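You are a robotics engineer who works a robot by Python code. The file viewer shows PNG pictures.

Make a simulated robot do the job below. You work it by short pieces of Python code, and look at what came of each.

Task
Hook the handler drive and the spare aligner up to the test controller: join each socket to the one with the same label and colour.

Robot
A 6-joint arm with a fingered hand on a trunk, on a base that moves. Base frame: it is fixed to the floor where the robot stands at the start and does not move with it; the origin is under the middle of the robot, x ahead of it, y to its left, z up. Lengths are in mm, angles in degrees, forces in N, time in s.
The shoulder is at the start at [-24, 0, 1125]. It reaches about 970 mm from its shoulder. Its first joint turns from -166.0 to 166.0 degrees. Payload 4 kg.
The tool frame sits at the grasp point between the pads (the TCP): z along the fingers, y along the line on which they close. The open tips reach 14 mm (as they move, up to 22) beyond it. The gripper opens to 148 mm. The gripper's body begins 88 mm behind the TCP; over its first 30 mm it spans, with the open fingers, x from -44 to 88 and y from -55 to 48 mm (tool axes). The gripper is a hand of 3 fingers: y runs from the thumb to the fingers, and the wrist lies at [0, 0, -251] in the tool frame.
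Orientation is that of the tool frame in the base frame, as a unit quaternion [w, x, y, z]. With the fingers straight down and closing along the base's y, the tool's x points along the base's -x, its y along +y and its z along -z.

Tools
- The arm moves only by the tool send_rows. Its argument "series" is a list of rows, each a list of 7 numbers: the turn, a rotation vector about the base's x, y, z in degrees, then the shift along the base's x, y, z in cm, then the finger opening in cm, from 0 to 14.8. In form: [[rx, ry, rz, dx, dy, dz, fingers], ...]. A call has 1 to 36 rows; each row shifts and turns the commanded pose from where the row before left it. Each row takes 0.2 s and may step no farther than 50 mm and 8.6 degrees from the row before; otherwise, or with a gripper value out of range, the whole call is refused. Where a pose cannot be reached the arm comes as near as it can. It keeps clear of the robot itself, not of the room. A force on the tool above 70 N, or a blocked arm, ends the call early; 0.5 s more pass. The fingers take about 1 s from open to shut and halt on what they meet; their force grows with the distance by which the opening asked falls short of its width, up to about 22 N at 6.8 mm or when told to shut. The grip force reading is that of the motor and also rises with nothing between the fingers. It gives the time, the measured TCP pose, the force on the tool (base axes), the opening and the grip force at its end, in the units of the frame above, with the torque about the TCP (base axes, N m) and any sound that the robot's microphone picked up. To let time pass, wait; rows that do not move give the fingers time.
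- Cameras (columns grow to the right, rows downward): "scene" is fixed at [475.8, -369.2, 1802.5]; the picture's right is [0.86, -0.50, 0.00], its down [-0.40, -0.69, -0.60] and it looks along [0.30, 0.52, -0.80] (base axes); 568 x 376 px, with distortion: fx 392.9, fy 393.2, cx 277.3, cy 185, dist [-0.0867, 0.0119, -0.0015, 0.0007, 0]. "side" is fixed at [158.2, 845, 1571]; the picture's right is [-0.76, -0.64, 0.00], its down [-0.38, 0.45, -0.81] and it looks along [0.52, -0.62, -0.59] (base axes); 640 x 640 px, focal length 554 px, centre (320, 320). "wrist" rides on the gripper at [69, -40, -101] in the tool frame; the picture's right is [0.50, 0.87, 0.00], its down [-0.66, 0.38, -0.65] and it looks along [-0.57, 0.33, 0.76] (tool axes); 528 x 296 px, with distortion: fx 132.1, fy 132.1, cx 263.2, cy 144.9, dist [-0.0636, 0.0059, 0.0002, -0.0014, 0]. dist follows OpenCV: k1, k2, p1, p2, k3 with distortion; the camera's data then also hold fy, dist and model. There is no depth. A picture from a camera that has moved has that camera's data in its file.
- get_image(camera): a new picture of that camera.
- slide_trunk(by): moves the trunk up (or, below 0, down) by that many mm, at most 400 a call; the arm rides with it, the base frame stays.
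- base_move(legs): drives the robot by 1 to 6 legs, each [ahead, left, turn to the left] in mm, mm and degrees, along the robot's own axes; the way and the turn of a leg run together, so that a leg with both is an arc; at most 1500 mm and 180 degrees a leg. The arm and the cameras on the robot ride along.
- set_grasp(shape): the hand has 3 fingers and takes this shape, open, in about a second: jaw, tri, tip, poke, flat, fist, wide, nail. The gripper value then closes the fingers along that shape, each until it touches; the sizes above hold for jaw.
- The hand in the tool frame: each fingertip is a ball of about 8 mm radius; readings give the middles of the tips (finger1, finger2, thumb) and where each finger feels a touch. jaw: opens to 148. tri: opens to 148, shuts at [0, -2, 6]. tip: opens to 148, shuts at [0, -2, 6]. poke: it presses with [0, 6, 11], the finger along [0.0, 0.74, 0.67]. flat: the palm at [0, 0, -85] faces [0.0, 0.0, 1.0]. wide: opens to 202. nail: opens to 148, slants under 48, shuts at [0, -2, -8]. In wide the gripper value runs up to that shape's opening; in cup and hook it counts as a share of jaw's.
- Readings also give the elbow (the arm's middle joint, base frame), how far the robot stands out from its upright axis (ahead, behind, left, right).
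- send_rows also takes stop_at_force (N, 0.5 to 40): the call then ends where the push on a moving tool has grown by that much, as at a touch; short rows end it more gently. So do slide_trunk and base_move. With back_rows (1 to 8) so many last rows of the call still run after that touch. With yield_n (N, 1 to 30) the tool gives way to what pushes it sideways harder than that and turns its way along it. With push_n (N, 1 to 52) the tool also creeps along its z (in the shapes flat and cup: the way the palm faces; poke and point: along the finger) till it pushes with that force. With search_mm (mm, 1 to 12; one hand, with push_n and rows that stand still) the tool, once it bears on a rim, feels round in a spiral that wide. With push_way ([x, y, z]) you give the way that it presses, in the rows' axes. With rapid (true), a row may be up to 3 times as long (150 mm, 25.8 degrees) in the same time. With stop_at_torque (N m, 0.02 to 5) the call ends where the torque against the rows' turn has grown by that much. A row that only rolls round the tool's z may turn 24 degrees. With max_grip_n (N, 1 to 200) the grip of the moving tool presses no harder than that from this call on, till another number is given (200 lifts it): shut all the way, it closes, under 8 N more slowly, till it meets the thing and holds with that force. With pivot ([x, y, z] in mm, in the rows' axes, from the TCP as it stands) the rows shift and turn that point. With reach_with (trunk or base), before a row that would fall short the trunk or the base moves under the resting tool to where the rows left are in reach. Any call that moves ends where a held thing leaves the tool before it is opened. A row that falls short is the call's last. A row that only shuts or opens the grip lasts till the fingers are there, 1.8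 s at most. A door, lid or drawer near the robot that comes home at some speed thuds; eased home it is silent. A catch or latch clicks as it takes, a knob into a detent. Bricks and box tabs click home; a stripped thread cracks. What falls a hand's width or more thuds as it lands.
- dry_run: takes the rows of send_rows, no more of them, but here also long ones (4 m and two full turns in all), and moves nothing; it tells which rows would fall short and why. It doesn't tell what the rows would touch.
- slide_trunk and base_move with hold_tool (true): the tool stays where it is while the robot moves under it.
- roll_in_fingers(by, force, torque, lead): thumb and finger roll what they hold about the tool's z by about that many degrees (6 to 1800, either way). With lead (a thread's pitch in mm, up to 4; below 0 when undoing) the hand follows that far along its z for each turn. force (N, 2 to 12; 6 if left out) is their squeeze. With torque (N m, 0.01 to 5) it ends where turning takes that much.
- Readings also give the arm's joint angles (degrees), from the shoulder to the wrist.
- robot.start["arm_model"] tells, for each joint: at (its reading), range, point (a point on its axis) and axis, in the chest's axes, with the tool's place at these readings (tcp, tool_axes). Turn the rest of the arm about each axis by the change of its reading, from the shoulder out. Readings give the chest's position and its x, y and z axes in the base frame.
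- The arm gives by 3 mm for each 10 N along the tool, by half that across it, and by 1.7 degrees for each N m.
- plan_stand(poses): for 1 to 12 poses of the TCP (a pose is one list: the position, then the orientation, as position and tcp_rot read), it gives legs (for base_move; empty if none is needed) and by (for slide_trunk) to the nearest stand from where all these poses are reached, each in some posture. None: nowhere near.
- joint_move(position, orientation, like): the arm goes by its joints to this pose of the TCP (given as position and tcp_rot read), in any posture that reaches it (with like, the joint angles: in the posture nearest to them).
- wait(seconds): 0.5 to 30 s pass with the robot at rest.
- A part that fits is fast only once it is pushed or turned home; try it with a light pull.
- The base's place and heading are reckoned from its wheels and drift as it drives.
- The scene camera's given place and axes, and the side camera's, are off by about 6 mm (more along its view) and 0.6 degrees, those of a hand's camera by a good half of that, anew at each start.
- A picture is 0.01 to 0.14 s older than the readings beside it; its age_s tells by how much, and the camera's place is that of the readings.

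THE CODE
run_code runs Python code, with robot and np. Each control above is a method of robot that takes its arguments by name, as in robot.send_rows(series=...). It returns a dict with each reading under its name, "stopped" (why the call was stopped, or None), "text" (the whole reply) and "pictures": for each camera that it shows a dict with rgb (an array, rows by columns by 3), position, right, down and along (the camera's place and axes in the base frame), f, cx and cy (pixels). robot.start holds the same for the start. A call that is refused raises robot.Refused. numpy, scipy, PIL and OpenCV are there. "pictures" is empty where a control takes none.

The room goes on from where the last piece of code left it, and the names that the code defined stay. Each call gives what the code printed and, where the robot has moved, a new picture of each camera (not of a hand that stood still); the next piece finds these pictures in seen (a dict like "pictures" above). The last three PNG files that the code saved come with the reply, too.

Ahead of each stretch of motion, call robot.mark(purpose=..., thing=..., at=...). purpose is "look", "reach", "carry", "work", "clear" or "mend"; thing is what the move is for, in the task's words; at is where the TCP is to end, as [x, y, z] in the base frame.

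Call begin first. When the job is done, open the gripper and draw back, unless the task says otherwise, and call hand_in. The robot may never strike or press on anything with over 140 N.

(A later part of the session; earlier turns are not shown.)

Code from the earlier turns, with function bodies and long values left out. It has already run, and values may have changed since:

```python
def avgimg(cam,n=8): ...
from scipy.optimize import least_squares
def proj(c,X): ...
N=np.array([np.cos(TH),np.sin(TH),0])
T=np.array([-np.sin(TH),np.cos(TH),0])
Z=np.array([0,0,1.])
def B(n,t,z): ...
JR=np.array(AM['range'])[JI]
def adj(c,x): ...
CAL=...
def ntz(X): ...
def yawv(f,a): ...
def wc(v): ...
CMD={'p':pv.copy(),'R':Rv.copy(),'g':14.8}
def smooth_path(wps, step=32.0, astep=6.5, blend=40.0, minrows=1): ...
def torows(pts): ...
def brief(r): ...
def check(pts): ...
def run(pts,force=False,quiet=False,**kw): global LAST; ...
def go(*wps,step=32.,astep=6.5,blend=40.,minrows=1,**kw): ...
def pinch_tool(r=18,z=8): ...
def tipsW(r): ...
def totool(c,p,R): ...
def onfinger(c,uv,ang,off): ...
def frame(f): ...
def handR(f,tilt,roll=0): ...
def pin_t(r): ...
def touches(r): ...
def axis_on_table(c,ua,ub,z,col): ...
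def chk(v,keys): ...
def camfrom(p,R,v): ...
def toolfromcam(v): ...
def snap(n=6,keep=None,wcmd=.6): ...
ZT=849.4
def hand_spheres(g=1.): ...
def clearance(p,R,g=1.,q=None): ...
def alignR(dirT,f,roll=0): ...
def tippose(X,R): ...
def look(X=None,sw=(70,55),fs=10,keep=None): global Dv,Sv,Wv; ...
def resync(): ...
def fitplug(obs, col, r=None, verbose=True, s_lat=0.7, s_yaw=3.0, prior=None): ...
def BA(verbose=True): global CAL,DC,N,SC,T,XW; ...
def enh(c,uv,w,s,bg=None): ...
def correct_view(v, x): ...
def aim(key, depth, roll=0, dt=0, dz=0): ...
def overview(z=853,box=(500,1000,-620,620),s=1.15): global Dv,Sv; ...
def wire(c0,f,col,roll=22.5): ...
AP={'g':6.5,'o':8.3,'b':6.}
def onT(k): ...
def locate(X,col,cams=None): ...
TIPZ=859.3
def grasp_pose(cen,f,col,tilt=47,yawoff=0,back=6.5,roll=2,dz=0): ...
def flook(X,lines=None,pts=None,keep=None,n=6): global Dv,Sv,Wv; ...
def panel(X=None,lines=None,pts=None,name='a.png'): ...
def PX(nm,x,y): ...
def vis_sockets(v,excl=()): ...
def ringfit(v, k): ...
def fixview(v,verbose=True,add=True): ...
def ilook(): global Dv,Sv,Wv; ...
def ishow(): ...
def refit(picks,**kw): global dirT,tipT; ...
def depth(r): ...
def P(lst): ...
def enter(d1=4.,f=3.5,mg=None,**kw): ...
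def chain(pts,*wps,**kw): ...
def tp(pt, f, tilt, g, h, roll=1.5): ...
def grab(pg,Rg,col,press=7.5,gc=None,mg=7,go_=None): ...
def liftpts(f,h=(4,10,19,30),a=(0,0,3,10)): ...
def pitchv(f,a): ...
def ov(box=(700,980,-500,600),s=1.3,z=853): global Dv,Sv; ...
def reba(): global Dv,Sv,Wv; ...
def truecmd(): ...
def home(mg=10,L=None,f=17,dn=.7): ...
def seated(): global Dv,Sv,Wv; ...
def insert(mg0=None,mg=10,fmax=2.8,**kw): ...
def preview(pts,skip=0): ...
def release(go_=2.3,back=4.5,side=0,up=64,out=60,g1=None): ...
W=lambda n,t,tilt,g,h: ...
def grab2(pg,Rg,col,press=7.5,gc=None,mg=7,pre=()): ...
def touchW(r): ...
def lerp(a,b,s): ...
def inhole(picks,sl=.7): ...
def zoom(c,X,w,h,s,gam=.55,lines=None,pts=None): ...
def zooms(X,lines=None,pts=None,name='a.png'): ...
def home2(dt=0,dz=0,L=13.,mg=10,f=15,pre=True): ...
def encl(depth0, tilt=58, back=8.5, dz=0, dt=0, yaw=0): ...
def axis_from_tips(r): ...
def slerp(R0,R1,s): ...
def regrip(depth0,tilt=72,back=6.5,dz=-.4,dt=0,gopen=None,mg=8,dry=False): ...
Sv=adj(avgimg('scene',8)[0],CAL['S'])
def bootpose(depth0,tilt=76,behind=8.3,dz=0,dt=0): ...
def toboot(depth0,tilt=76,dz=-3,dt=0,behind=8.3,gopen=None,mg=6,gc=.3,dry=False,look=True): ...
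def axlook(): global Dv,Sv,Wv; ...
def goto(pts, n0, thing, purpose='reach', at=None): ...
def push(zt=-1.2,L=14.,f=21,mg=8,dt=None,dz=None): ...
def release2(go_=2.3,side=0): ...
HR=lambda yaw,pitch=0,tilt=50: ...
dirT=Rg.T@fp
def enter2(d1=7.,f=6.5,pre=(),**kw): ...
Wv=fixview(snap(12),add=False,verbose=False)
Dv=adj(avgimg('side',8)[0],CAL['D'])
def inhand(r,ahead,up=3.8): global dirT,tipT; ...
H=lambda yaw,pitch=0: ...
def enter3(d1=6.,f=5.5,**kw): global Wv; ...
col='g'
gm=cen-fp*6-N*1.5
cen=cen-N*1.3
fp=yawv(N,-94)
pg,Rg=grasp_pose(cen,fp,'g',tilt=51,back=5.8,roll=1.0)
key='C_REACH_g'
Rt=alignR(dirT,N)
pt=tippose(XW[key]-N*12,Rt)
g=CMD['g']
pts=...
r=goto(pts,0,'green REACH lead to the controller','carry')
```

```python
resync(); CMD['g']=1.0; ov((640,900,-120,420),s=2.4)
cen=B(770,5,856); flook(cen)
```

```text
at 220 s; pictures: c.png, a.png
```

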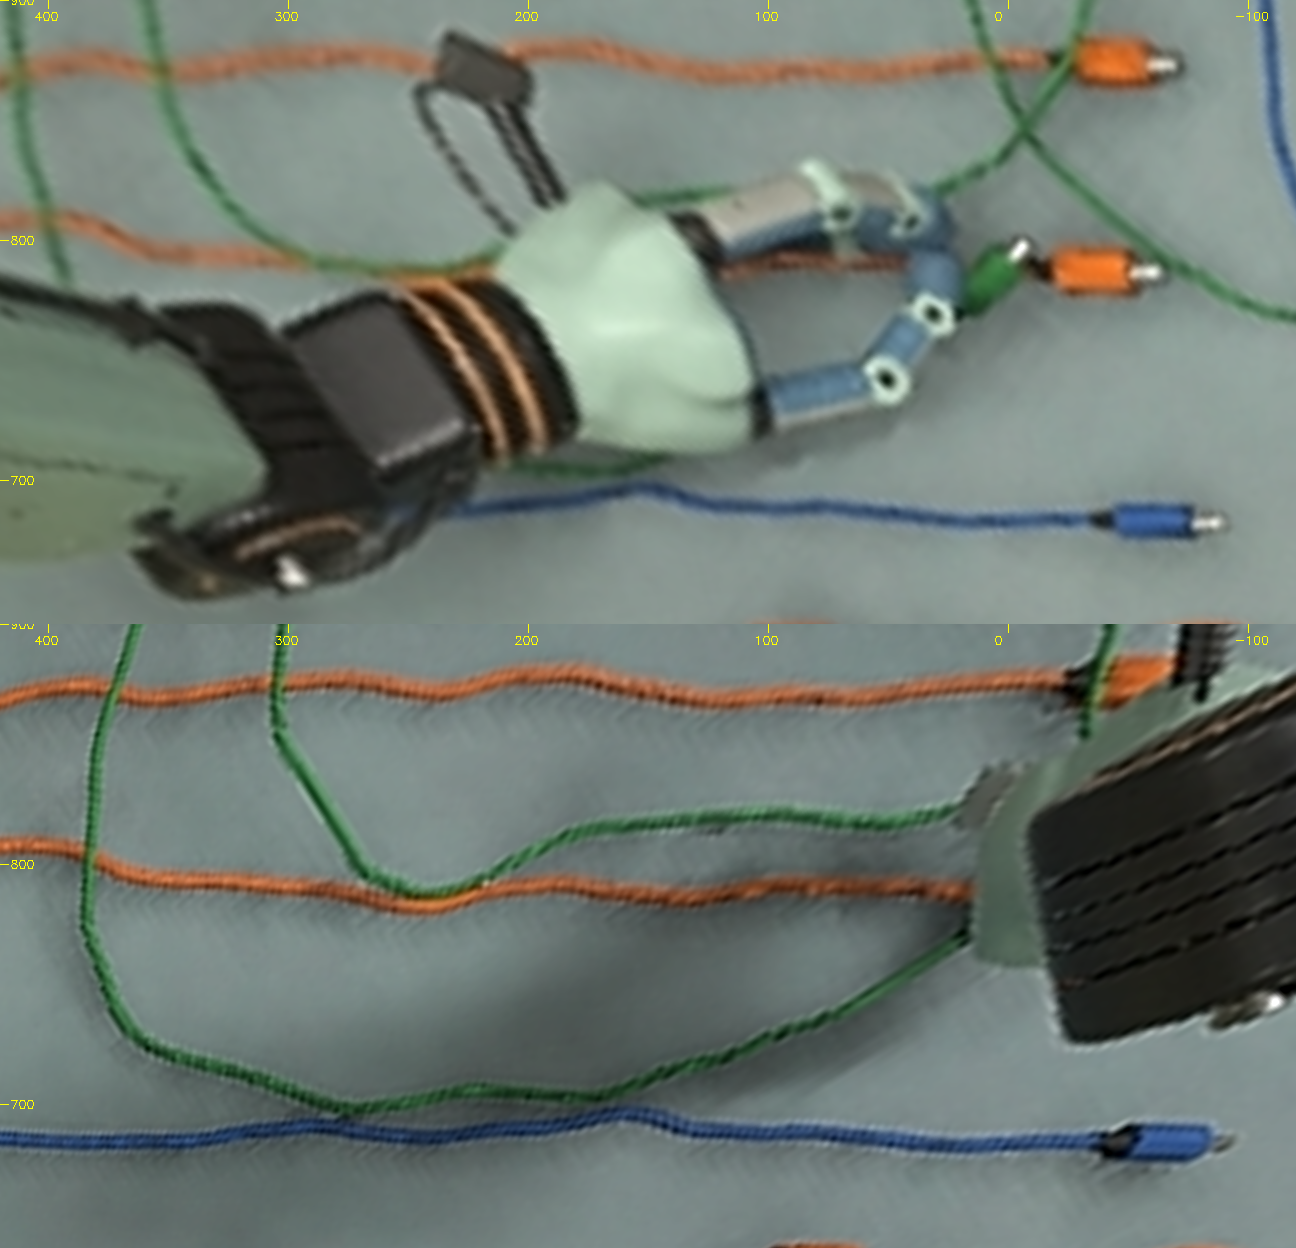

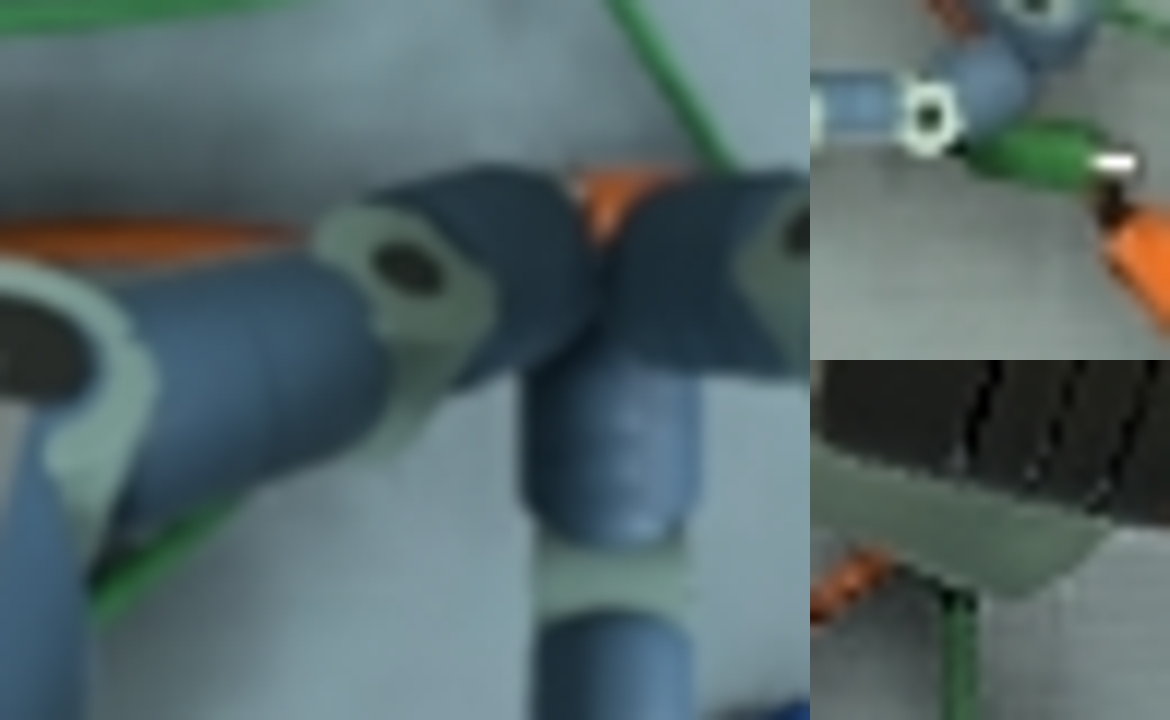

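```python
fa=yawv(N,-55)
a=tp(B(749,51,0),fa,44,2.3,22)
pts=smooth_path([a],step=30)
pts+=[tp(B(749,51,0),fa,44,2.3,8),tp(B(749,51,0),fa,44,2.3,.5),tp(B(743,45,0),yawv(N,-52),44,2.3,-.3),tp(B(734,34,0),yawv(N,-45),44,2.3,-.3),tp(B(726,23,0),yawv(N,-38),44,2.3,-.3),tp(B(722,14,0),yawv(N,-31),44,2.3,-.3),tp(B(722,11,0),yawv(N,-26),44,2.3,-.3)]
preview(pts)
r=goto(pts,0,'green REACH lead, controller end','mend')
cen=B(760,5,856); flook(cen); ov((660,860,-80,160),s=3)
```

```text
rows 9 ok True dq 13 qmin [-34.  31. 125.  39. -51.  40.] qmax [-22.  36. 145.  95. -46.  62.] box (137.6, 'C', 1) end ((199.7, 'C', 6), (-0.7, 9)) table (-0.7, 9)
t 222.4 ntz [723.36   9.82 871.1 ] err [-1.07  0.33  1.01] [ 0.21  0.05 -0.36] F [1.06 1.88 3.5 ] M [0.08, 0.01, -0.05] gap 22.8 0.0 q [-22.1, 30.7, 0.0, 145.3, 39.4, -48.0, 62.2] 
  tips [[15.1, 10.4, 5.3], [-17.0, 10.3, 5.7], [0.2, -19.8, 6.0]] ['touch: [-, -, [-5.6, -21.5, 14.6]]', "joints allow a turn about the tool's z of: [110.0, -230.0]"] stopped: None
at 222 s; pictures: scene, wrist, side, a.png, c.png
```

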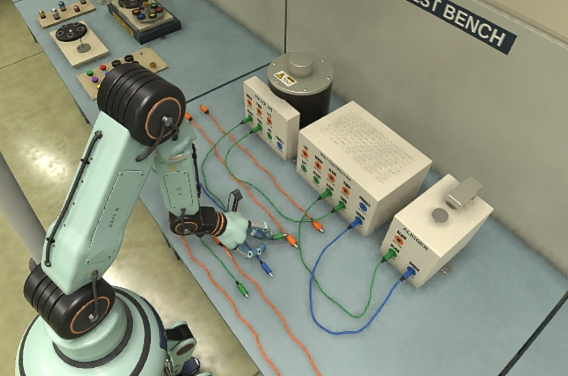

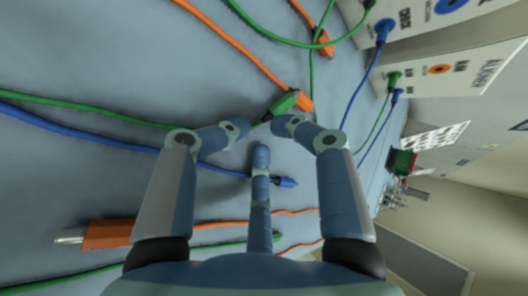

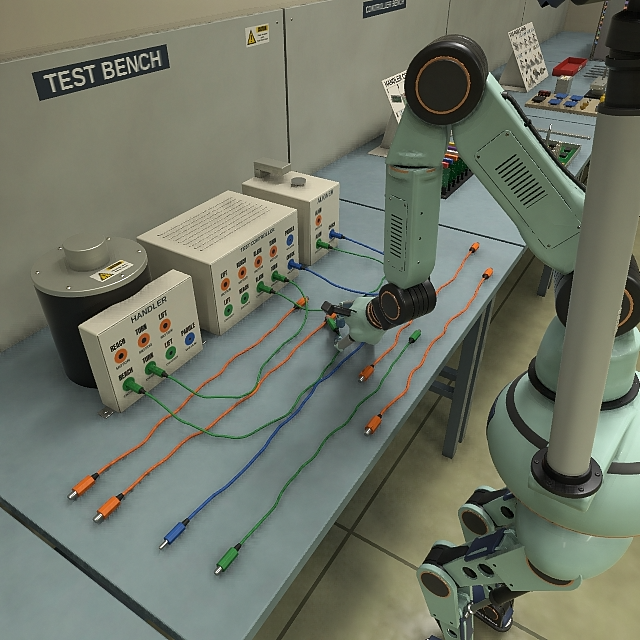

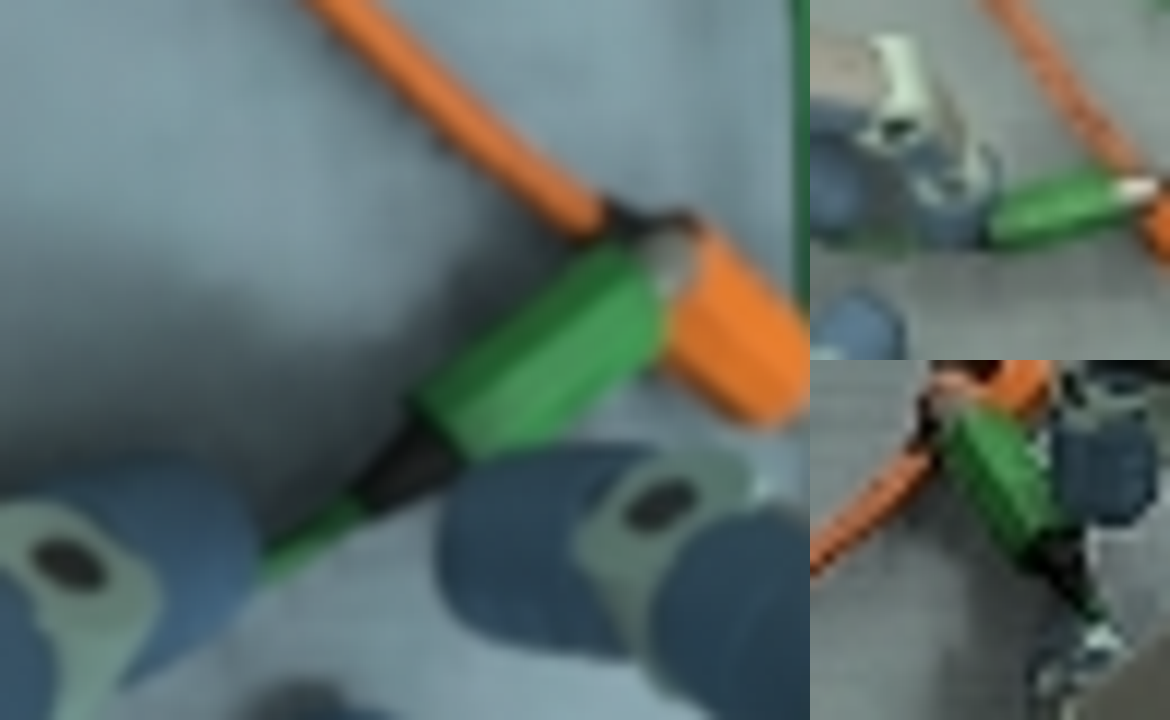

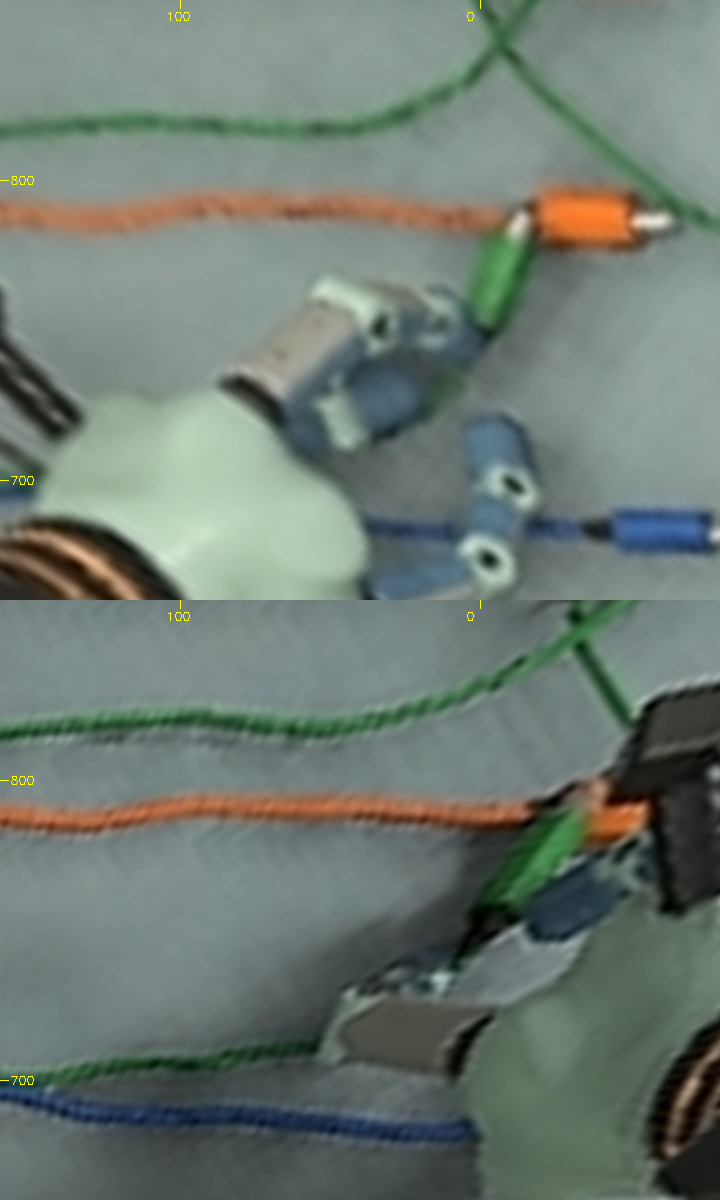

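```python
def worldfit(picks,x0):
    cams={'W':wc(Wv),'S':Sv,'D':Dv}
    def geo(x): return x[:3],pitchv(yawv(N,x[3]),x[4])
    def res(x):
        tip,f=geo(x); return np.concatenate([(proj(cams[a],tip-f*s)[0]-uv)/sg for a,s,uv,sg in picks])
    s=least_squares(res,x0); tip,f=geo(s.x); print('tip',ntz(tip),'yaw %.1f pitch %.1f'%tuple(s.x[3:]),s.fun.round(1)); return tip,f
flook(cen)
picks=P([('W',50.5,357,507,.4),('W',38.5,442,433,.5),('W',0,682,250,.5),('S',38.5,1000,222,.5),('S',0,1152,186,.5),('D',38.5,1050,545,.5),('D',0,945,395,.5),('D',50.5,1088,598,.6)])
tip,f=worldfit(picks,np.r_[B(788,-15,868),-25,15]); print(ntz(tip-f*24.25),ntz(tip-f*31),ntz(tip-f*38.5))
panel(cen,lines=wire(tip-f*24.25,f,'g'),name='b.png')
```

```text
tip [786.58 -19.72 865.81] yaw -28.1 pitch 15.1 [ 0.3 -0.7 -1.   1.9 -0.3  0.3  0.   0.1  1.7 -1.5 -0.3 -0.1 -0.1 -0.3 -1.  -0.8]
[765.93  -8.69 859.48] [760.18  -5.62 857.72] [753.8   -2.2  855.77]
at 222 s; pictures: a.png, b.png
```

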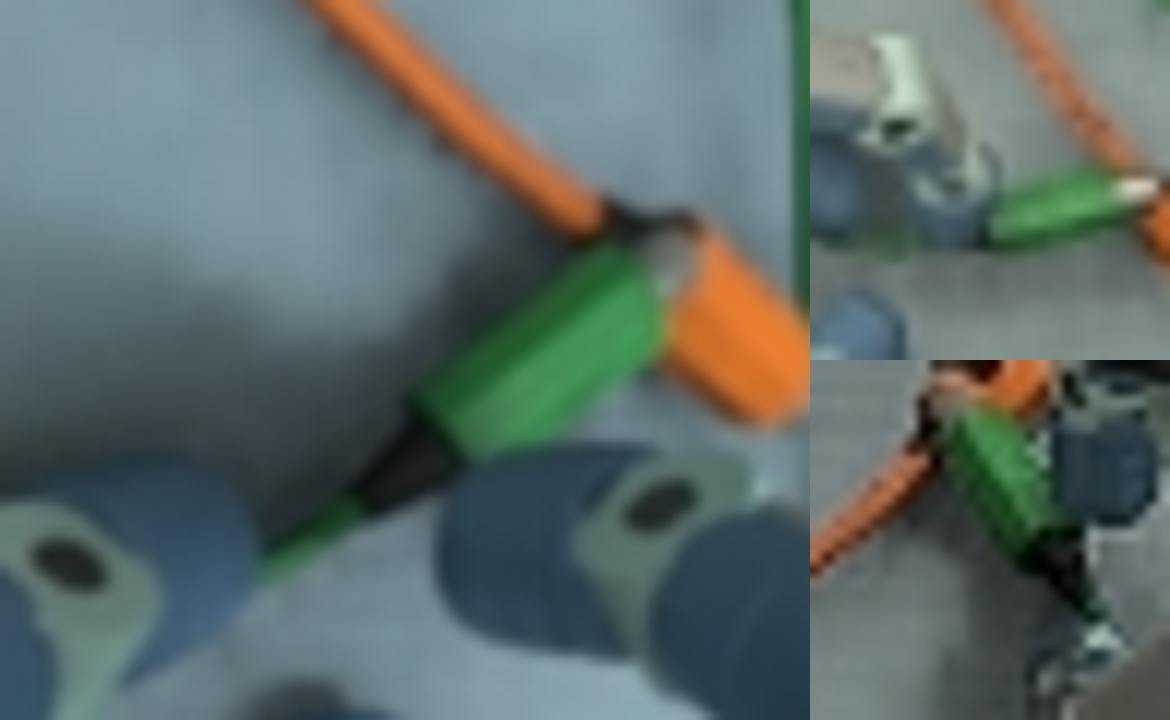

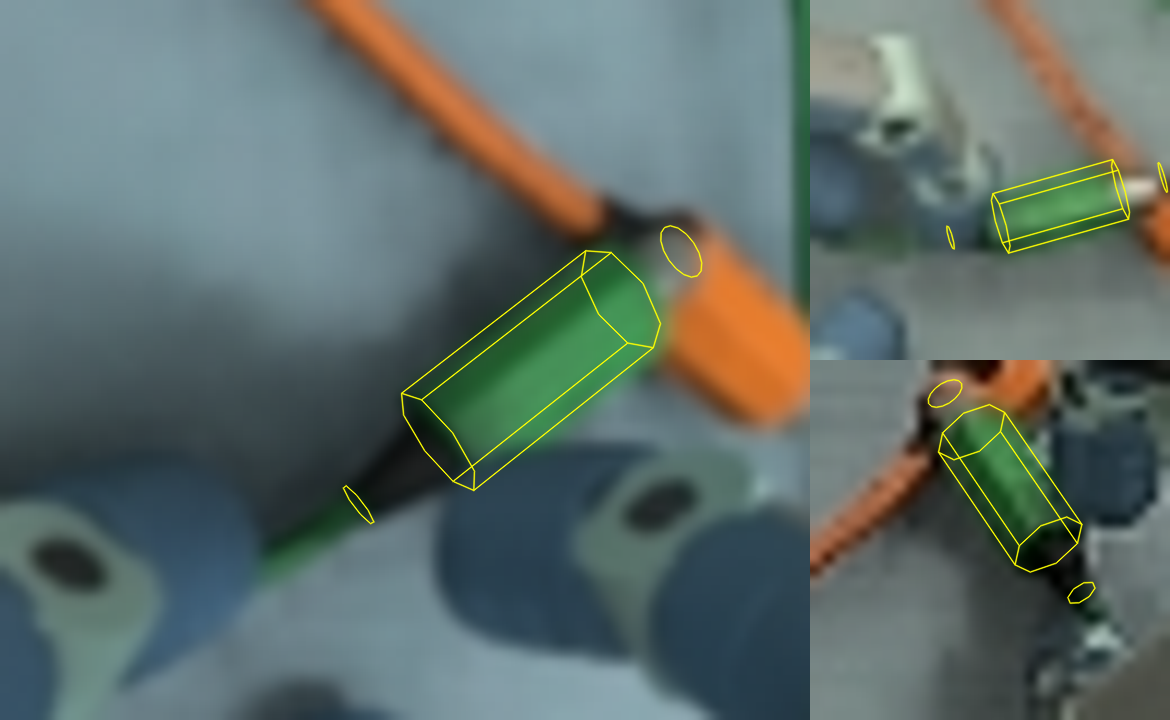

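```python
fp=yawv(N,-28); gm=tip-f*31.5
pts=[tp(B(728,11,0),fp,47,2.4,1.5),tp(gm-fp*18,fp,52,2.4,1.5),tp(gm-fp*5,fp,55,2.3,1),tp(gm,fp,55,2.3,0)]
pg,Rg=grasp_pose(gm,fp,'g',tilt=55,back=0,roll=1.0)
robot.mark(purpose='mend',thing='green REACH lead, controller end',at=list(map(float,pg)))
r=grab2(pg,Rg,col,press=7,pre=pts,mg=8); print(touchW(r))
flook(tip-f*24,lines=wire(tip-f*24.25,f,'g'))
```

```text
t 224.5 ntz [757.02  -4.12 864.6 ] err [-2.04  1.09  0.87] [ 0.06 -0.4  -0.12] F [0.02 3.22 8.7 ] M [0.04, -0.14, 0.02] gap 16.2 4.4 q [-22.8, 39.6, 0.0, 140.9, 41.2, -63.0, 64.9] 
  tips [[10.0, 5.0, 3.1], [-7.6, 5.2, 2.9], [-0.1, -12.2, 4.1]] ['touch: [[8.6, 2.0, 12.4], [-4.9, 0.2, 7.7], [-4.5, -11.4, 11.5]]', "joints allow a turn about the tool's z of: [100.0, -230.0]"] stopped: None
tips [765.11  -7.86 872.03 753.27 -11.41 859.5  761.92   5.36 857.4 ] pinch dist 19.0
[[771.5, -8.9, 864.6], [759.4, -8.2, 856.8], [764.3, 1.0, 850.3]]
at 225 s; pictures: scene, wrist, side, a.png
```

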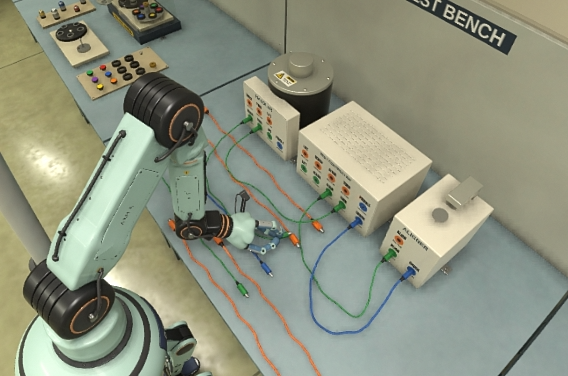

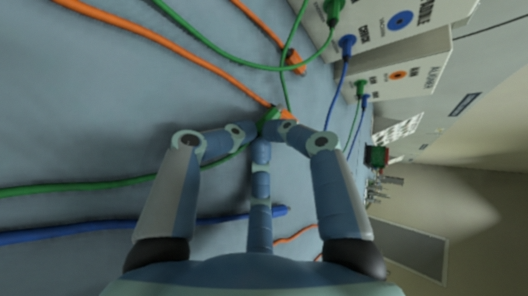

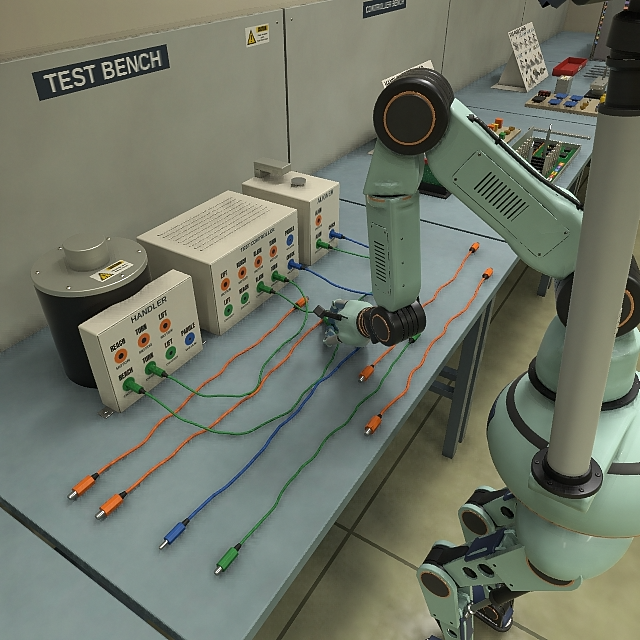

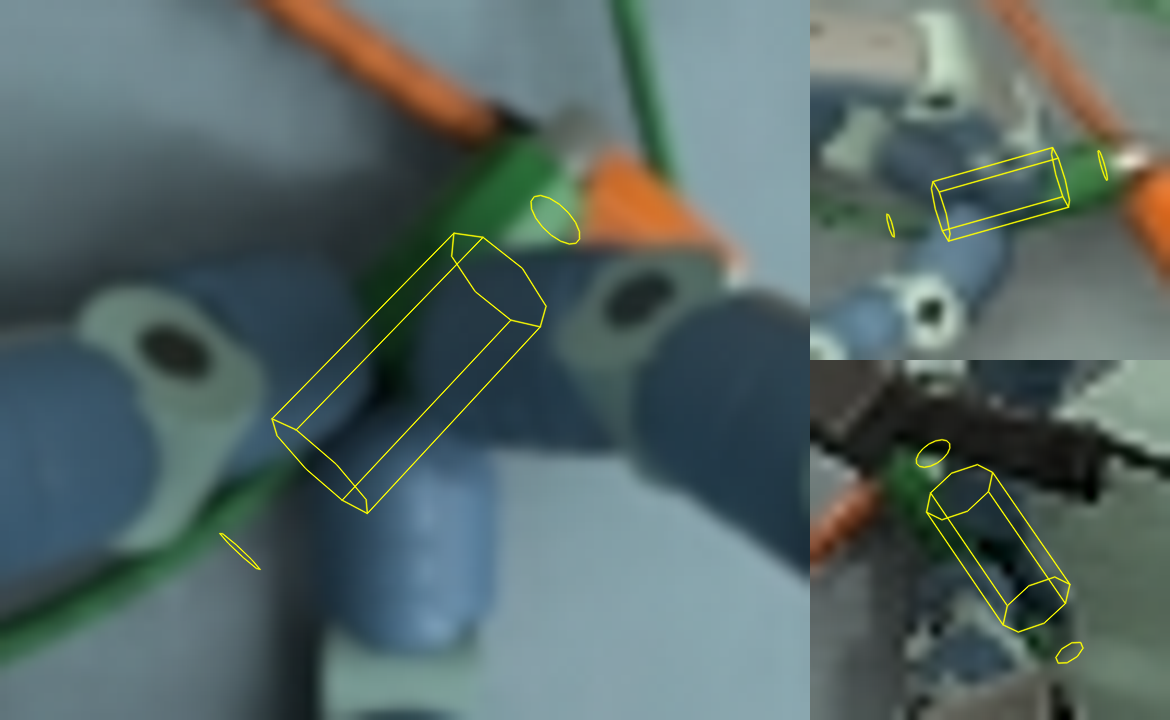

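```python
p0=CMD['p'].copy(); R0=CMD['R'].copy(); d=N*-25+T*8; R1=handR(yawv(N,-20),52,1)
pts=[(p0+Z*3.5+d*.03,R0,1.0),(p0+Z*5.5+d*.2,slerp(R0,R1,.2),1.0),(p0+Z*6+d*.55,slerp(R0,R1,.55),1.0),(p0+Z*6+d*.9,slerp(R0,R1,.9),1.0),(p0+Z*5.5+d,R1,1.0),(p0+Z*7+d,R1,2.5),(p0+Z*9.5+d,R1,2.6)]
r=goto(pts,0,'green REACH lead, controller end','mend'); print(ntz(tipsW(r)))
fp=yawv(N,-20); cen=B(751,-2,ZT+AP['g']); flook(cen,lines=wire(cen,fp,'g'))
```

```text
[[-22.  39. 141.  41. -62.  64.]
 [-22.  38. 142.  39. -62.  64.]
 [-21.  37. 144.  35. -62.  65.]
 [-20.  37. 146.  31. -62.  65.]
 [-20.  36. 147.  30. -62.  65.]
 [-20.  36. 147.  30. -62.  65.]
 [-20.  36. 147.  30. -62.  65.]]
Traceback (most recent call last):
  File "code148", line 3, in <module>
    r=goto(pts,0,'green REACH lead, controller end','mend'); print(ntz(tipsW(r)))
  File "code113", line 8, in goto
    return run(pts)
  File "code17", line 64, in run
    if (not ok or dq>30) and not force: print(Q.round(0)); raise Exception('path not ok %s dq %.0f'%(ok,dq))
                                                           ^^^^^^^^^^^^^^^^^^^^^^^^^^^^^^^^^^^^^^^^^^^^^^^^^
Exception: path not ok False dq 4
at 225 s; pictures: none, as the robot has not moved
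```

```python
print(JR)
d=-yawv(N,-30)*25; R1=handR(yawv(N,-32),51,1)
pts=[(p0+Z*3.5+d*.03,R0,1.0),(p0+Z*5.5+d*.2,slerp(R0,R1,.2),1.0),(p0+Z*6+d*.55,slerp(R0,R1,.55),1.0),(p0+Z*6+d*.9,slerp(R0,R1,.9),1.0),(p0+Z*5.5+d,R1,1.0),(p0+Z*7+d,R1,2.5),(p0+Z*9.5+d,R1,2.6)]
print(check(pts)[1].round(1))
r=goto(pts,0,'green REACH lead, controller end','mend'); print(ntz(tipsW(r)))
fp=yawv(N,-32); cen=B(753,0,ZT+AP['g']); flook(cen,lines=wire(cen,fp,'g'))
```

```text
[[-164.  164.]
 [ -84.  118.]
 [   2.  147.]
 [-164.  164.]
 [-115.  115.]
 [-172.  172.]]
[[-22.5  38.9 140.8  41.1 -61.9  63.9]
 [-23.2  38.  141.1  42.8 -60.6  63.6]
 [-24.6  37.  141.4  45.7 -58.7  63.3]
 [-26.   36.1 141.6  48.6 -56.9  62.8]
 [-26.4  35.9 141.6  49.4 -56.4  62.8]
 [-26.4  35.6 141.7  49.5 -56.2  62.6]
 [-26.4  35.2 141.9  49.7 -56.   62.2]]
t 225.9 ntz [744.89   1.02 869.3 ] err [ 7.48 -6.28 -3.93] [-0.5  -1.08  1.29] F [-0.66 -0.42  0.2 ] M [-0.02, -0.02, 0.01] gap 9.3 4.8 q [-24.8, 36.7, 0.0, 141.7, 46.2, -58.2, 63.4] 
  tips [[7.1, 2.5, 3.9], [-5.8, 3.0, 3.0], [0.0, -9.4, 4.3]] ["joints allow a turn about the tool's z of: [100.0, -230.0]", 'stopped in row 5: the held thing left the tool; the commanded pose is now the measured one'] stopped: stopped in row 5: the held thing left the tool; the commanded pose is now the measured one
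[[752.12  -1.73 872.78]
 [742.31  -3.75 864.58]
 [749.55   7.85 863.09]]
at 227 s; pictures: scene, wrist, side, a.png
```

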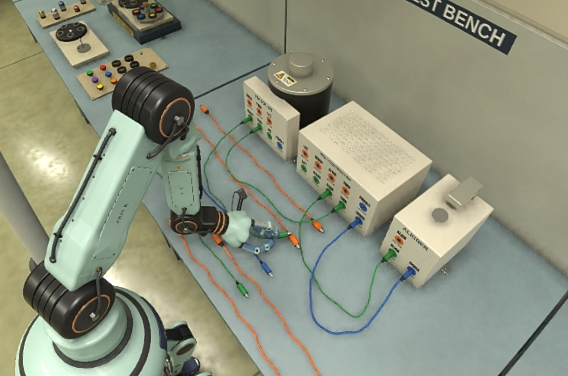

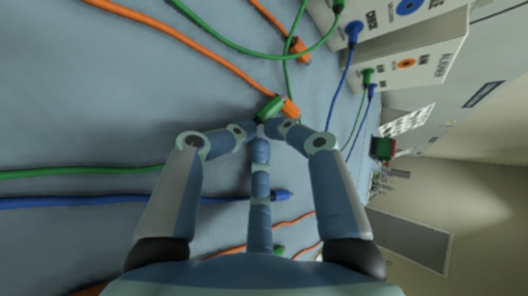

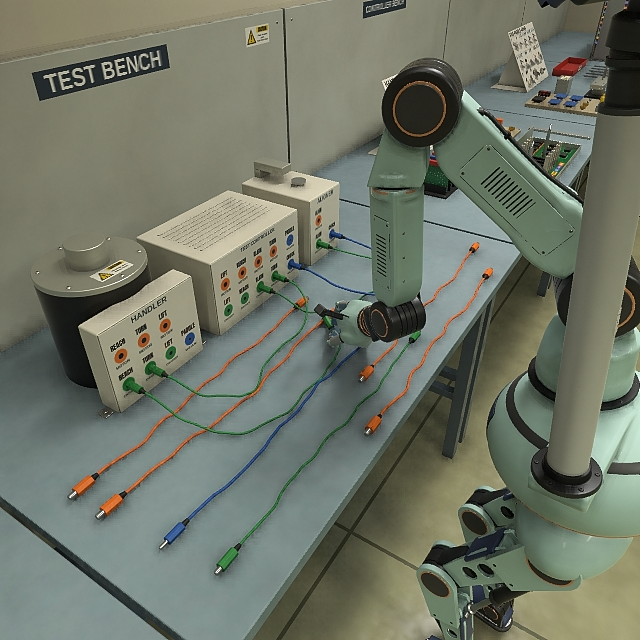

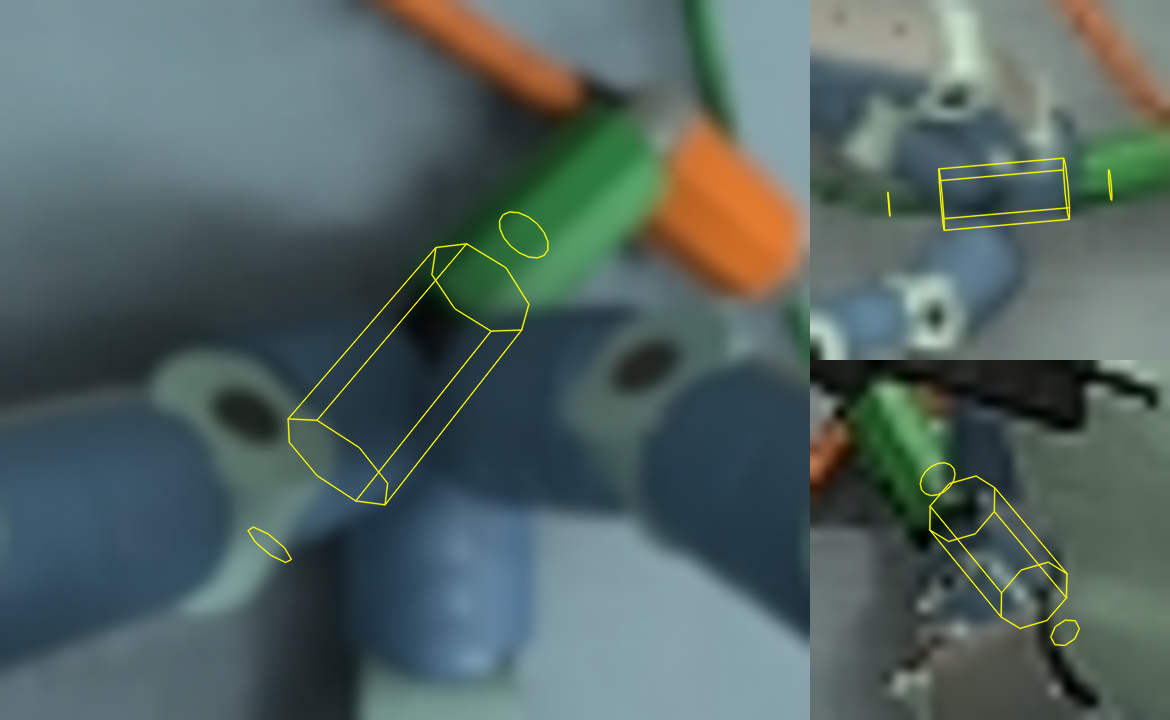

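```python
resync(); CMD['g']=1.0
cen=B(775,-10,860); flook(cen)
```

```text
at 227 s; pictures: a.png
```

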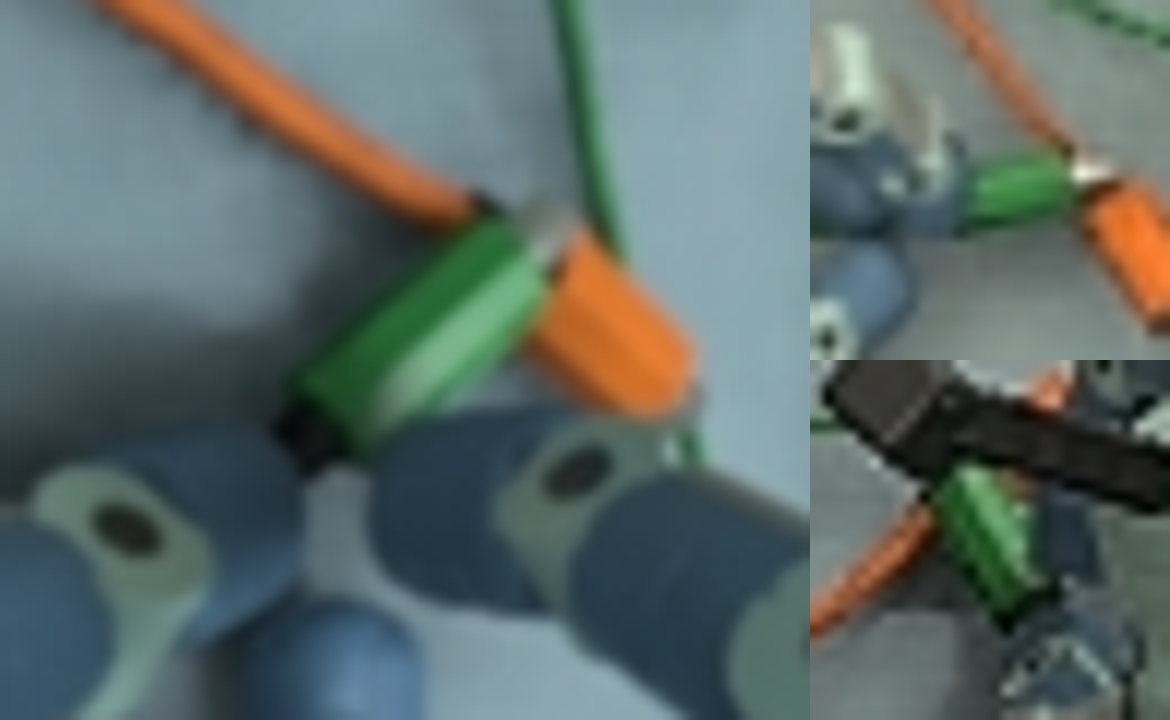

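```python
rr=robot.get_image(camera='wrist'); print({k:rr[k] for k in rr if k not in('pictures','text')})
picks=P([('W',38.5,325,415,.5),('W',10,510,258,.6),('W',0,553,220,.5),('S',0,1108,168,.5),('S',10,1070,178,.6),('D',38.5,1025,595,.6),('D',10,962,495,.7)])
tip,f=worldfit(picks,np.r_[B(795,-22,868),-25,15]); print(ntz(tip-f*24.25),ntz(tip-f*31),ntz(tip-f*38.5))
panel(cen,lines=wire(tip-f*24.25,f,'g'),name='b.png')
```

```text
{'stopped': None, 'taken': ''}
tip [797.58 -23.48 865.73] yaw -34.6 pitch 13.0 [ 0.7 -0.3 -1.9  1.6  0.5 -0.1  1.1 -0.9  0.2 -1.2 -0.4  0.6 -0.1 -0.9]
[778.13 -10.07 860.27] [772.72  -6.33 858.75] [766.7   -2.18 857.06]
at 227 s; pictures: b.png
```

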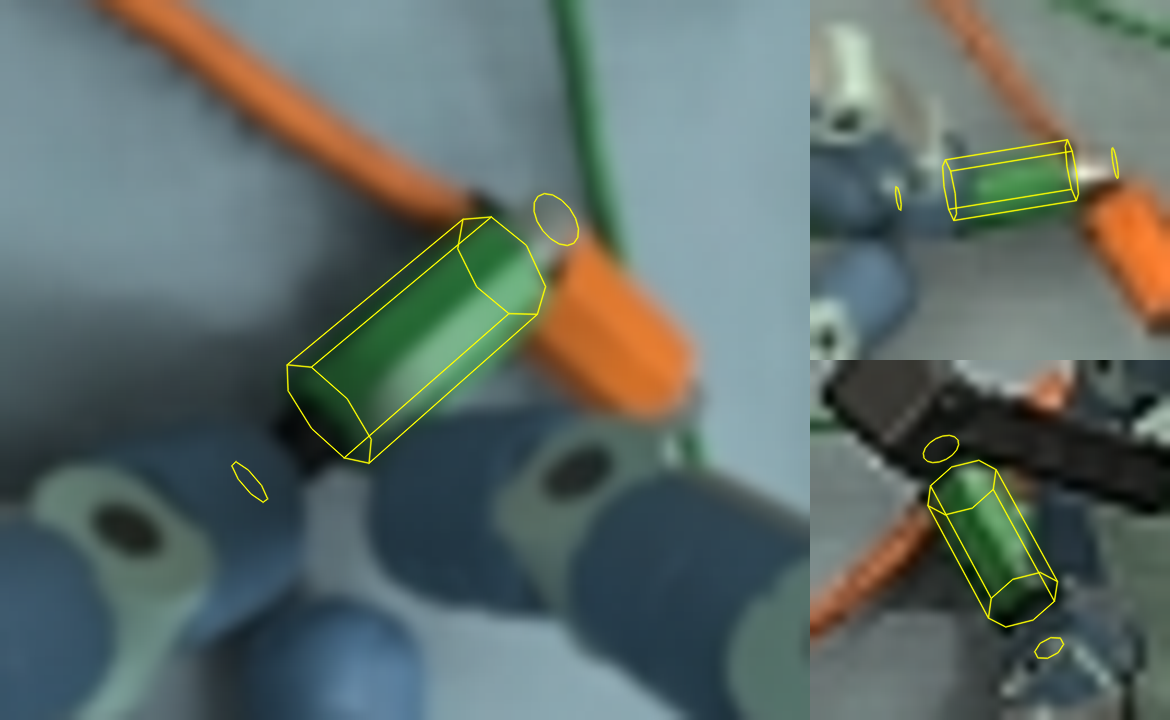

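```python
fp=yawv(N,-33); gm=tip-f*31.5
pg,Rg=grasp_pose(gm,fp,'g',tilt=55,back=0,roll=1.0)
pts=[tp(gm-fp*26,fp,53,2.15,10),tp(gm-fp*14,fp,54,2.15,15),tp(gm-fp*3,fp,55,2.15,13),tp(gm,fp,55,2.15,8)]
r=goto(pts,0,'green REACH lead, controller end','mend',at=pg); print(ntz(tipsW(r)))
flook(tip-f*24,lines=wire(tip-f*24.25,f,'g'),pts=[np.r_[x[:2],TIPZ] for x in tipsW(r)[1:]])
```

```text
t 227.9 ntz [772.18  -4.72 878.3 ] err [-0.37  1.83 -0.12] [-0.05  0.03  0.21] F [-0.24  0.44  0.1 ] M [0.04, 0.02, 0.02] gap 21.1 0.1 q [-23.9, 37.1, 0.0, 137.7, 48.9, -58.5, 60.9] 
  tips [[16.3, 8.6, 6.3], [-15.9, 8.3, 5.5], [0.4, -18.5, 5.8]] ["joints allow a turn about the tool's z of: [110.0, -230.0]"] stopped: None
[[785.62 -12.89 889.78]
 [763.28 -16.66 866.89]
 [780.8    9.33 868.09]]
at 228 s; pictures: scene, wrist, side, a.png
```

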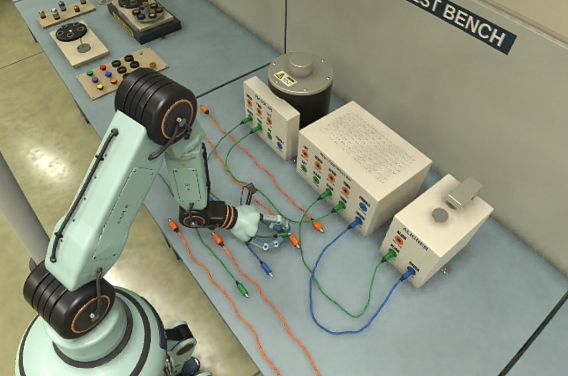

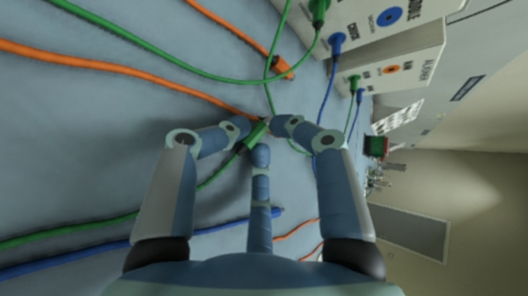

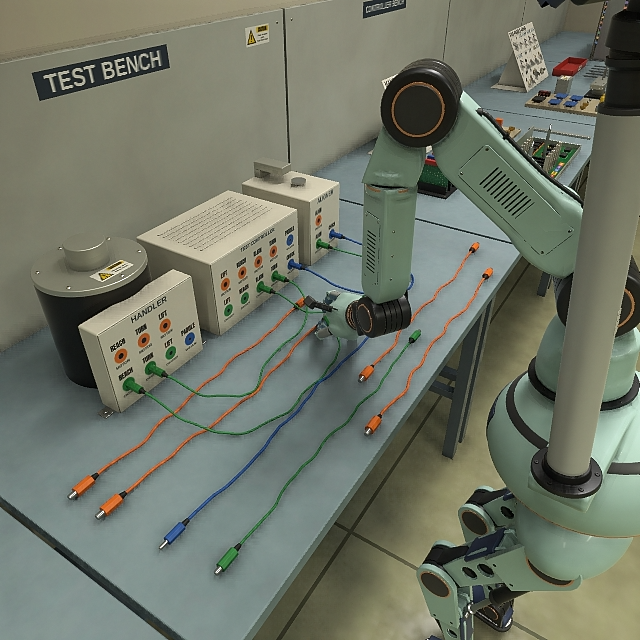

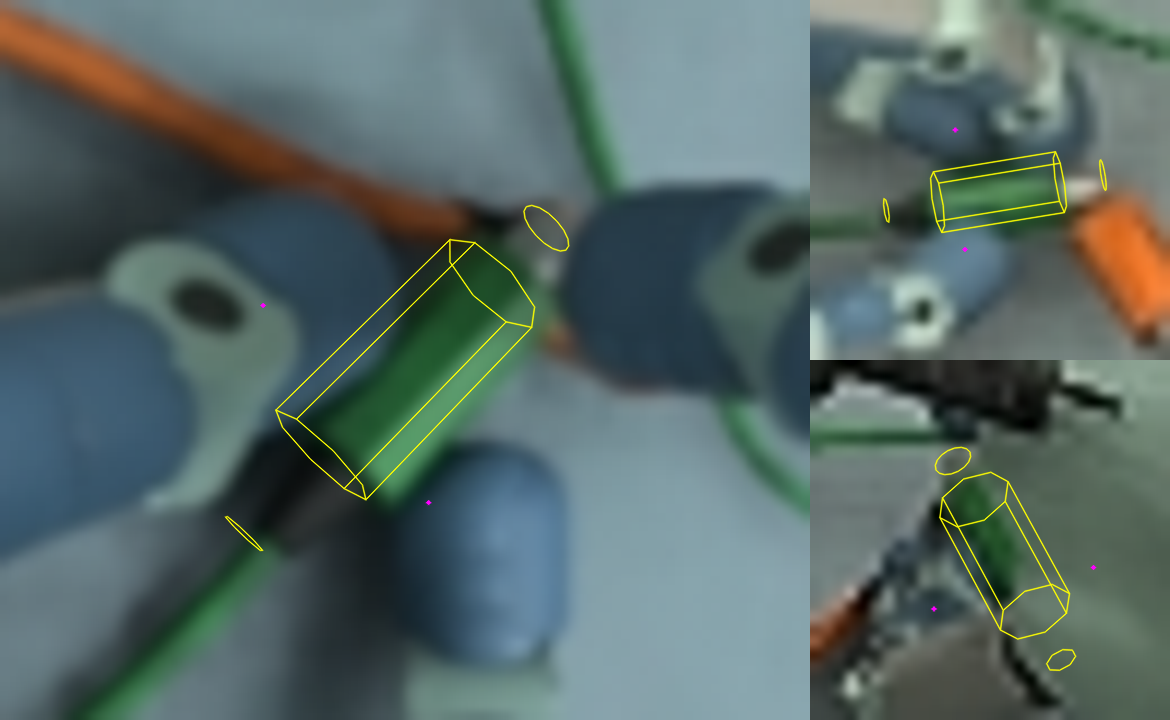

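```python
pg=pg+yawv(fp,-90)*2.5
r=grab(pg,Rg,col,press=6,go_=2.15,mg=7); print(touchW(r))
flook(tip-f*24,lines=wire(tip-f*24.25+yawv(fp,-90)*2,f,'g'))
```

```text
t 229.7 ntz [771.15  -7.1  867.  ] err [0.88 0.81 2.27] [ 0.04 -0.42  0.22] F [3.07 0.3  9.7 ] M [0.01, -0.18, -0.01] gap 17.9 6.8 q [-23.9, 39.5, 0.0, 137.1, 48.1, -60.1, 62.2] 
  tips [[13.3, 6.9, 5.1], [-11.8, 8.0, 4.8], [-0.2, -13.8, 5.2]] ['touch: [[9.3, 6.7, 11.4], [-11.0, 3.8, 6.2], [-3.8, -11.9, 9.2]]', "joints allow a turn about the tool's z of: [110.0, -230.0]"] stopped: None
tips [782.09 -13.58 876.43 764.65 -17.97 858.89 777.89   2.87 858.48] pinch dist 24.7
[[783.8, -16.7, 869.9], [767.2, -14.7, 857.0], [777.8, -1.1, 854.3]]
at 230 s; pictures: scene, wrist, side, a.png
```

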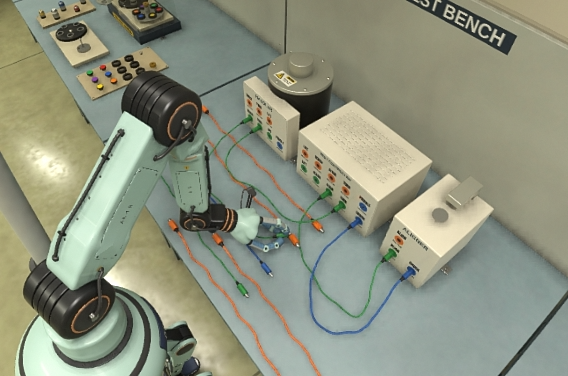

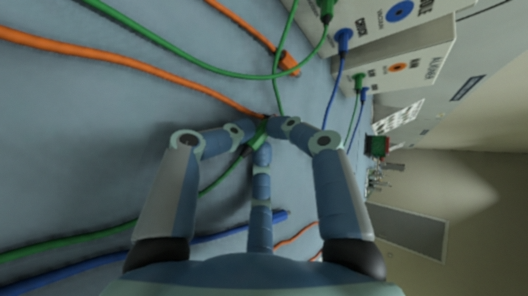

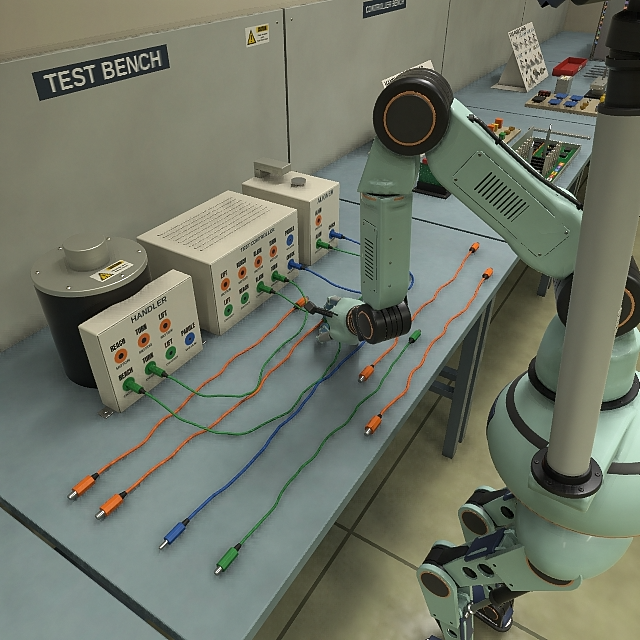

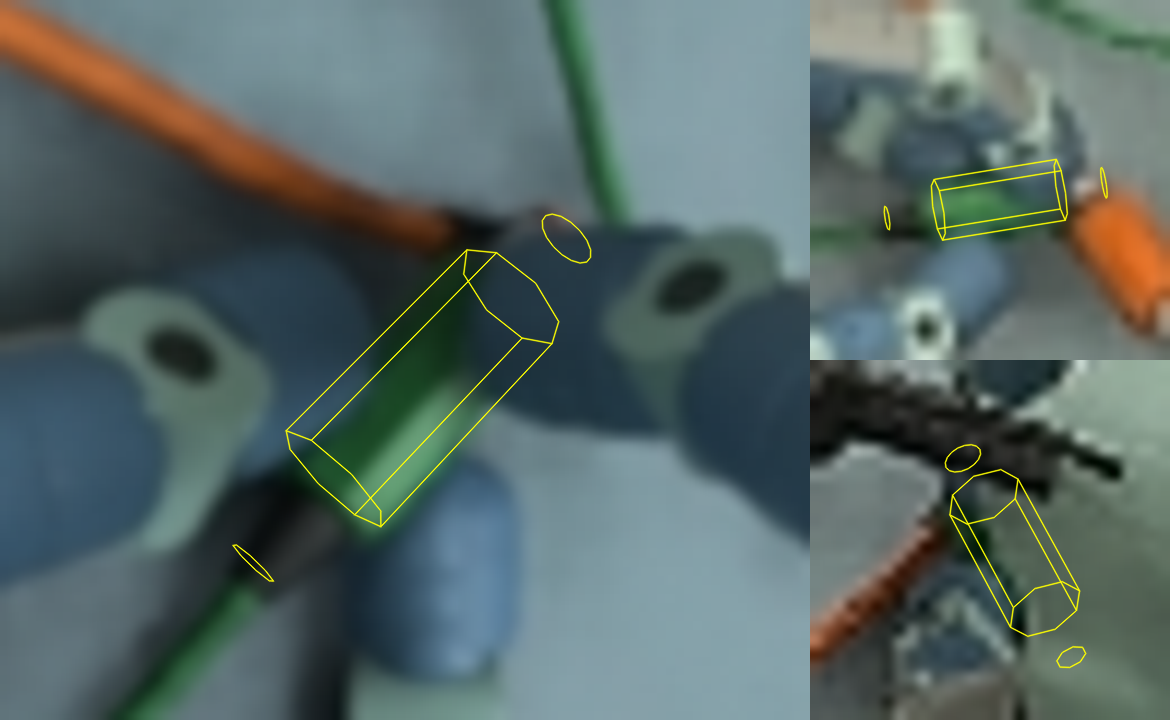

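```python
ft=np.array(r['fingertips']); dirT=Rg.T@pitchv(fp,5); tipT=(ft[1]+ft[2])/2+dirT*30-Rg.T@Z*1
robot.mark(purpose='carry',thing='green REACH lead to the controller',at=list(map(float,XW[key]-N*42+Z*10)))
pts=liftpts(fp,h=(4,10,19,32,42),a=(0,0,2,8,14))
r=run(pts); print(touchW(r))
Wv=snap(8); Sv=adj(avgimg('scene',2)[0],CAL['S']); Dv=adj(avgimg('side',2)[0],CAL['D']); ishow()
```

```text
t 231.1 ntz [780.44 -16.2  905.9 ] err [-1.58 -0.67 -0.83] [ 0.15 -0.06  0.19] F [-0.42 -0.85 -0.9 ] M [-0.03, 0.01, 0.03] gap 17.6 5.5 q [-22.2, 31.9, 0.0, 137.8, 49.9, -55.0, 56.0] 
  tips [[13.3, 6.9, 5.1], [-13.5, 9.2, 5.2], [-0.9, -14.8, 4.7]] ['touch: [[11.3, 3.5, 12.4], [-10.0, 1.6, 5.7], [-2.9, -9.6, 5.2]]', "joints allow a turn about the tool's z of: [110.0, -220.0]"] stopped: None
[[795.9, -23.1, 908.3], [777.2, -21.5, 896.1], [784.3, -10.3, 897.1]]
tip-socket [-145.53  -87.21    2.67] dir [ 0.84 -0.54  0.09]
at 232 s; pictures: scene, wrist, side, a.png, b.png
```

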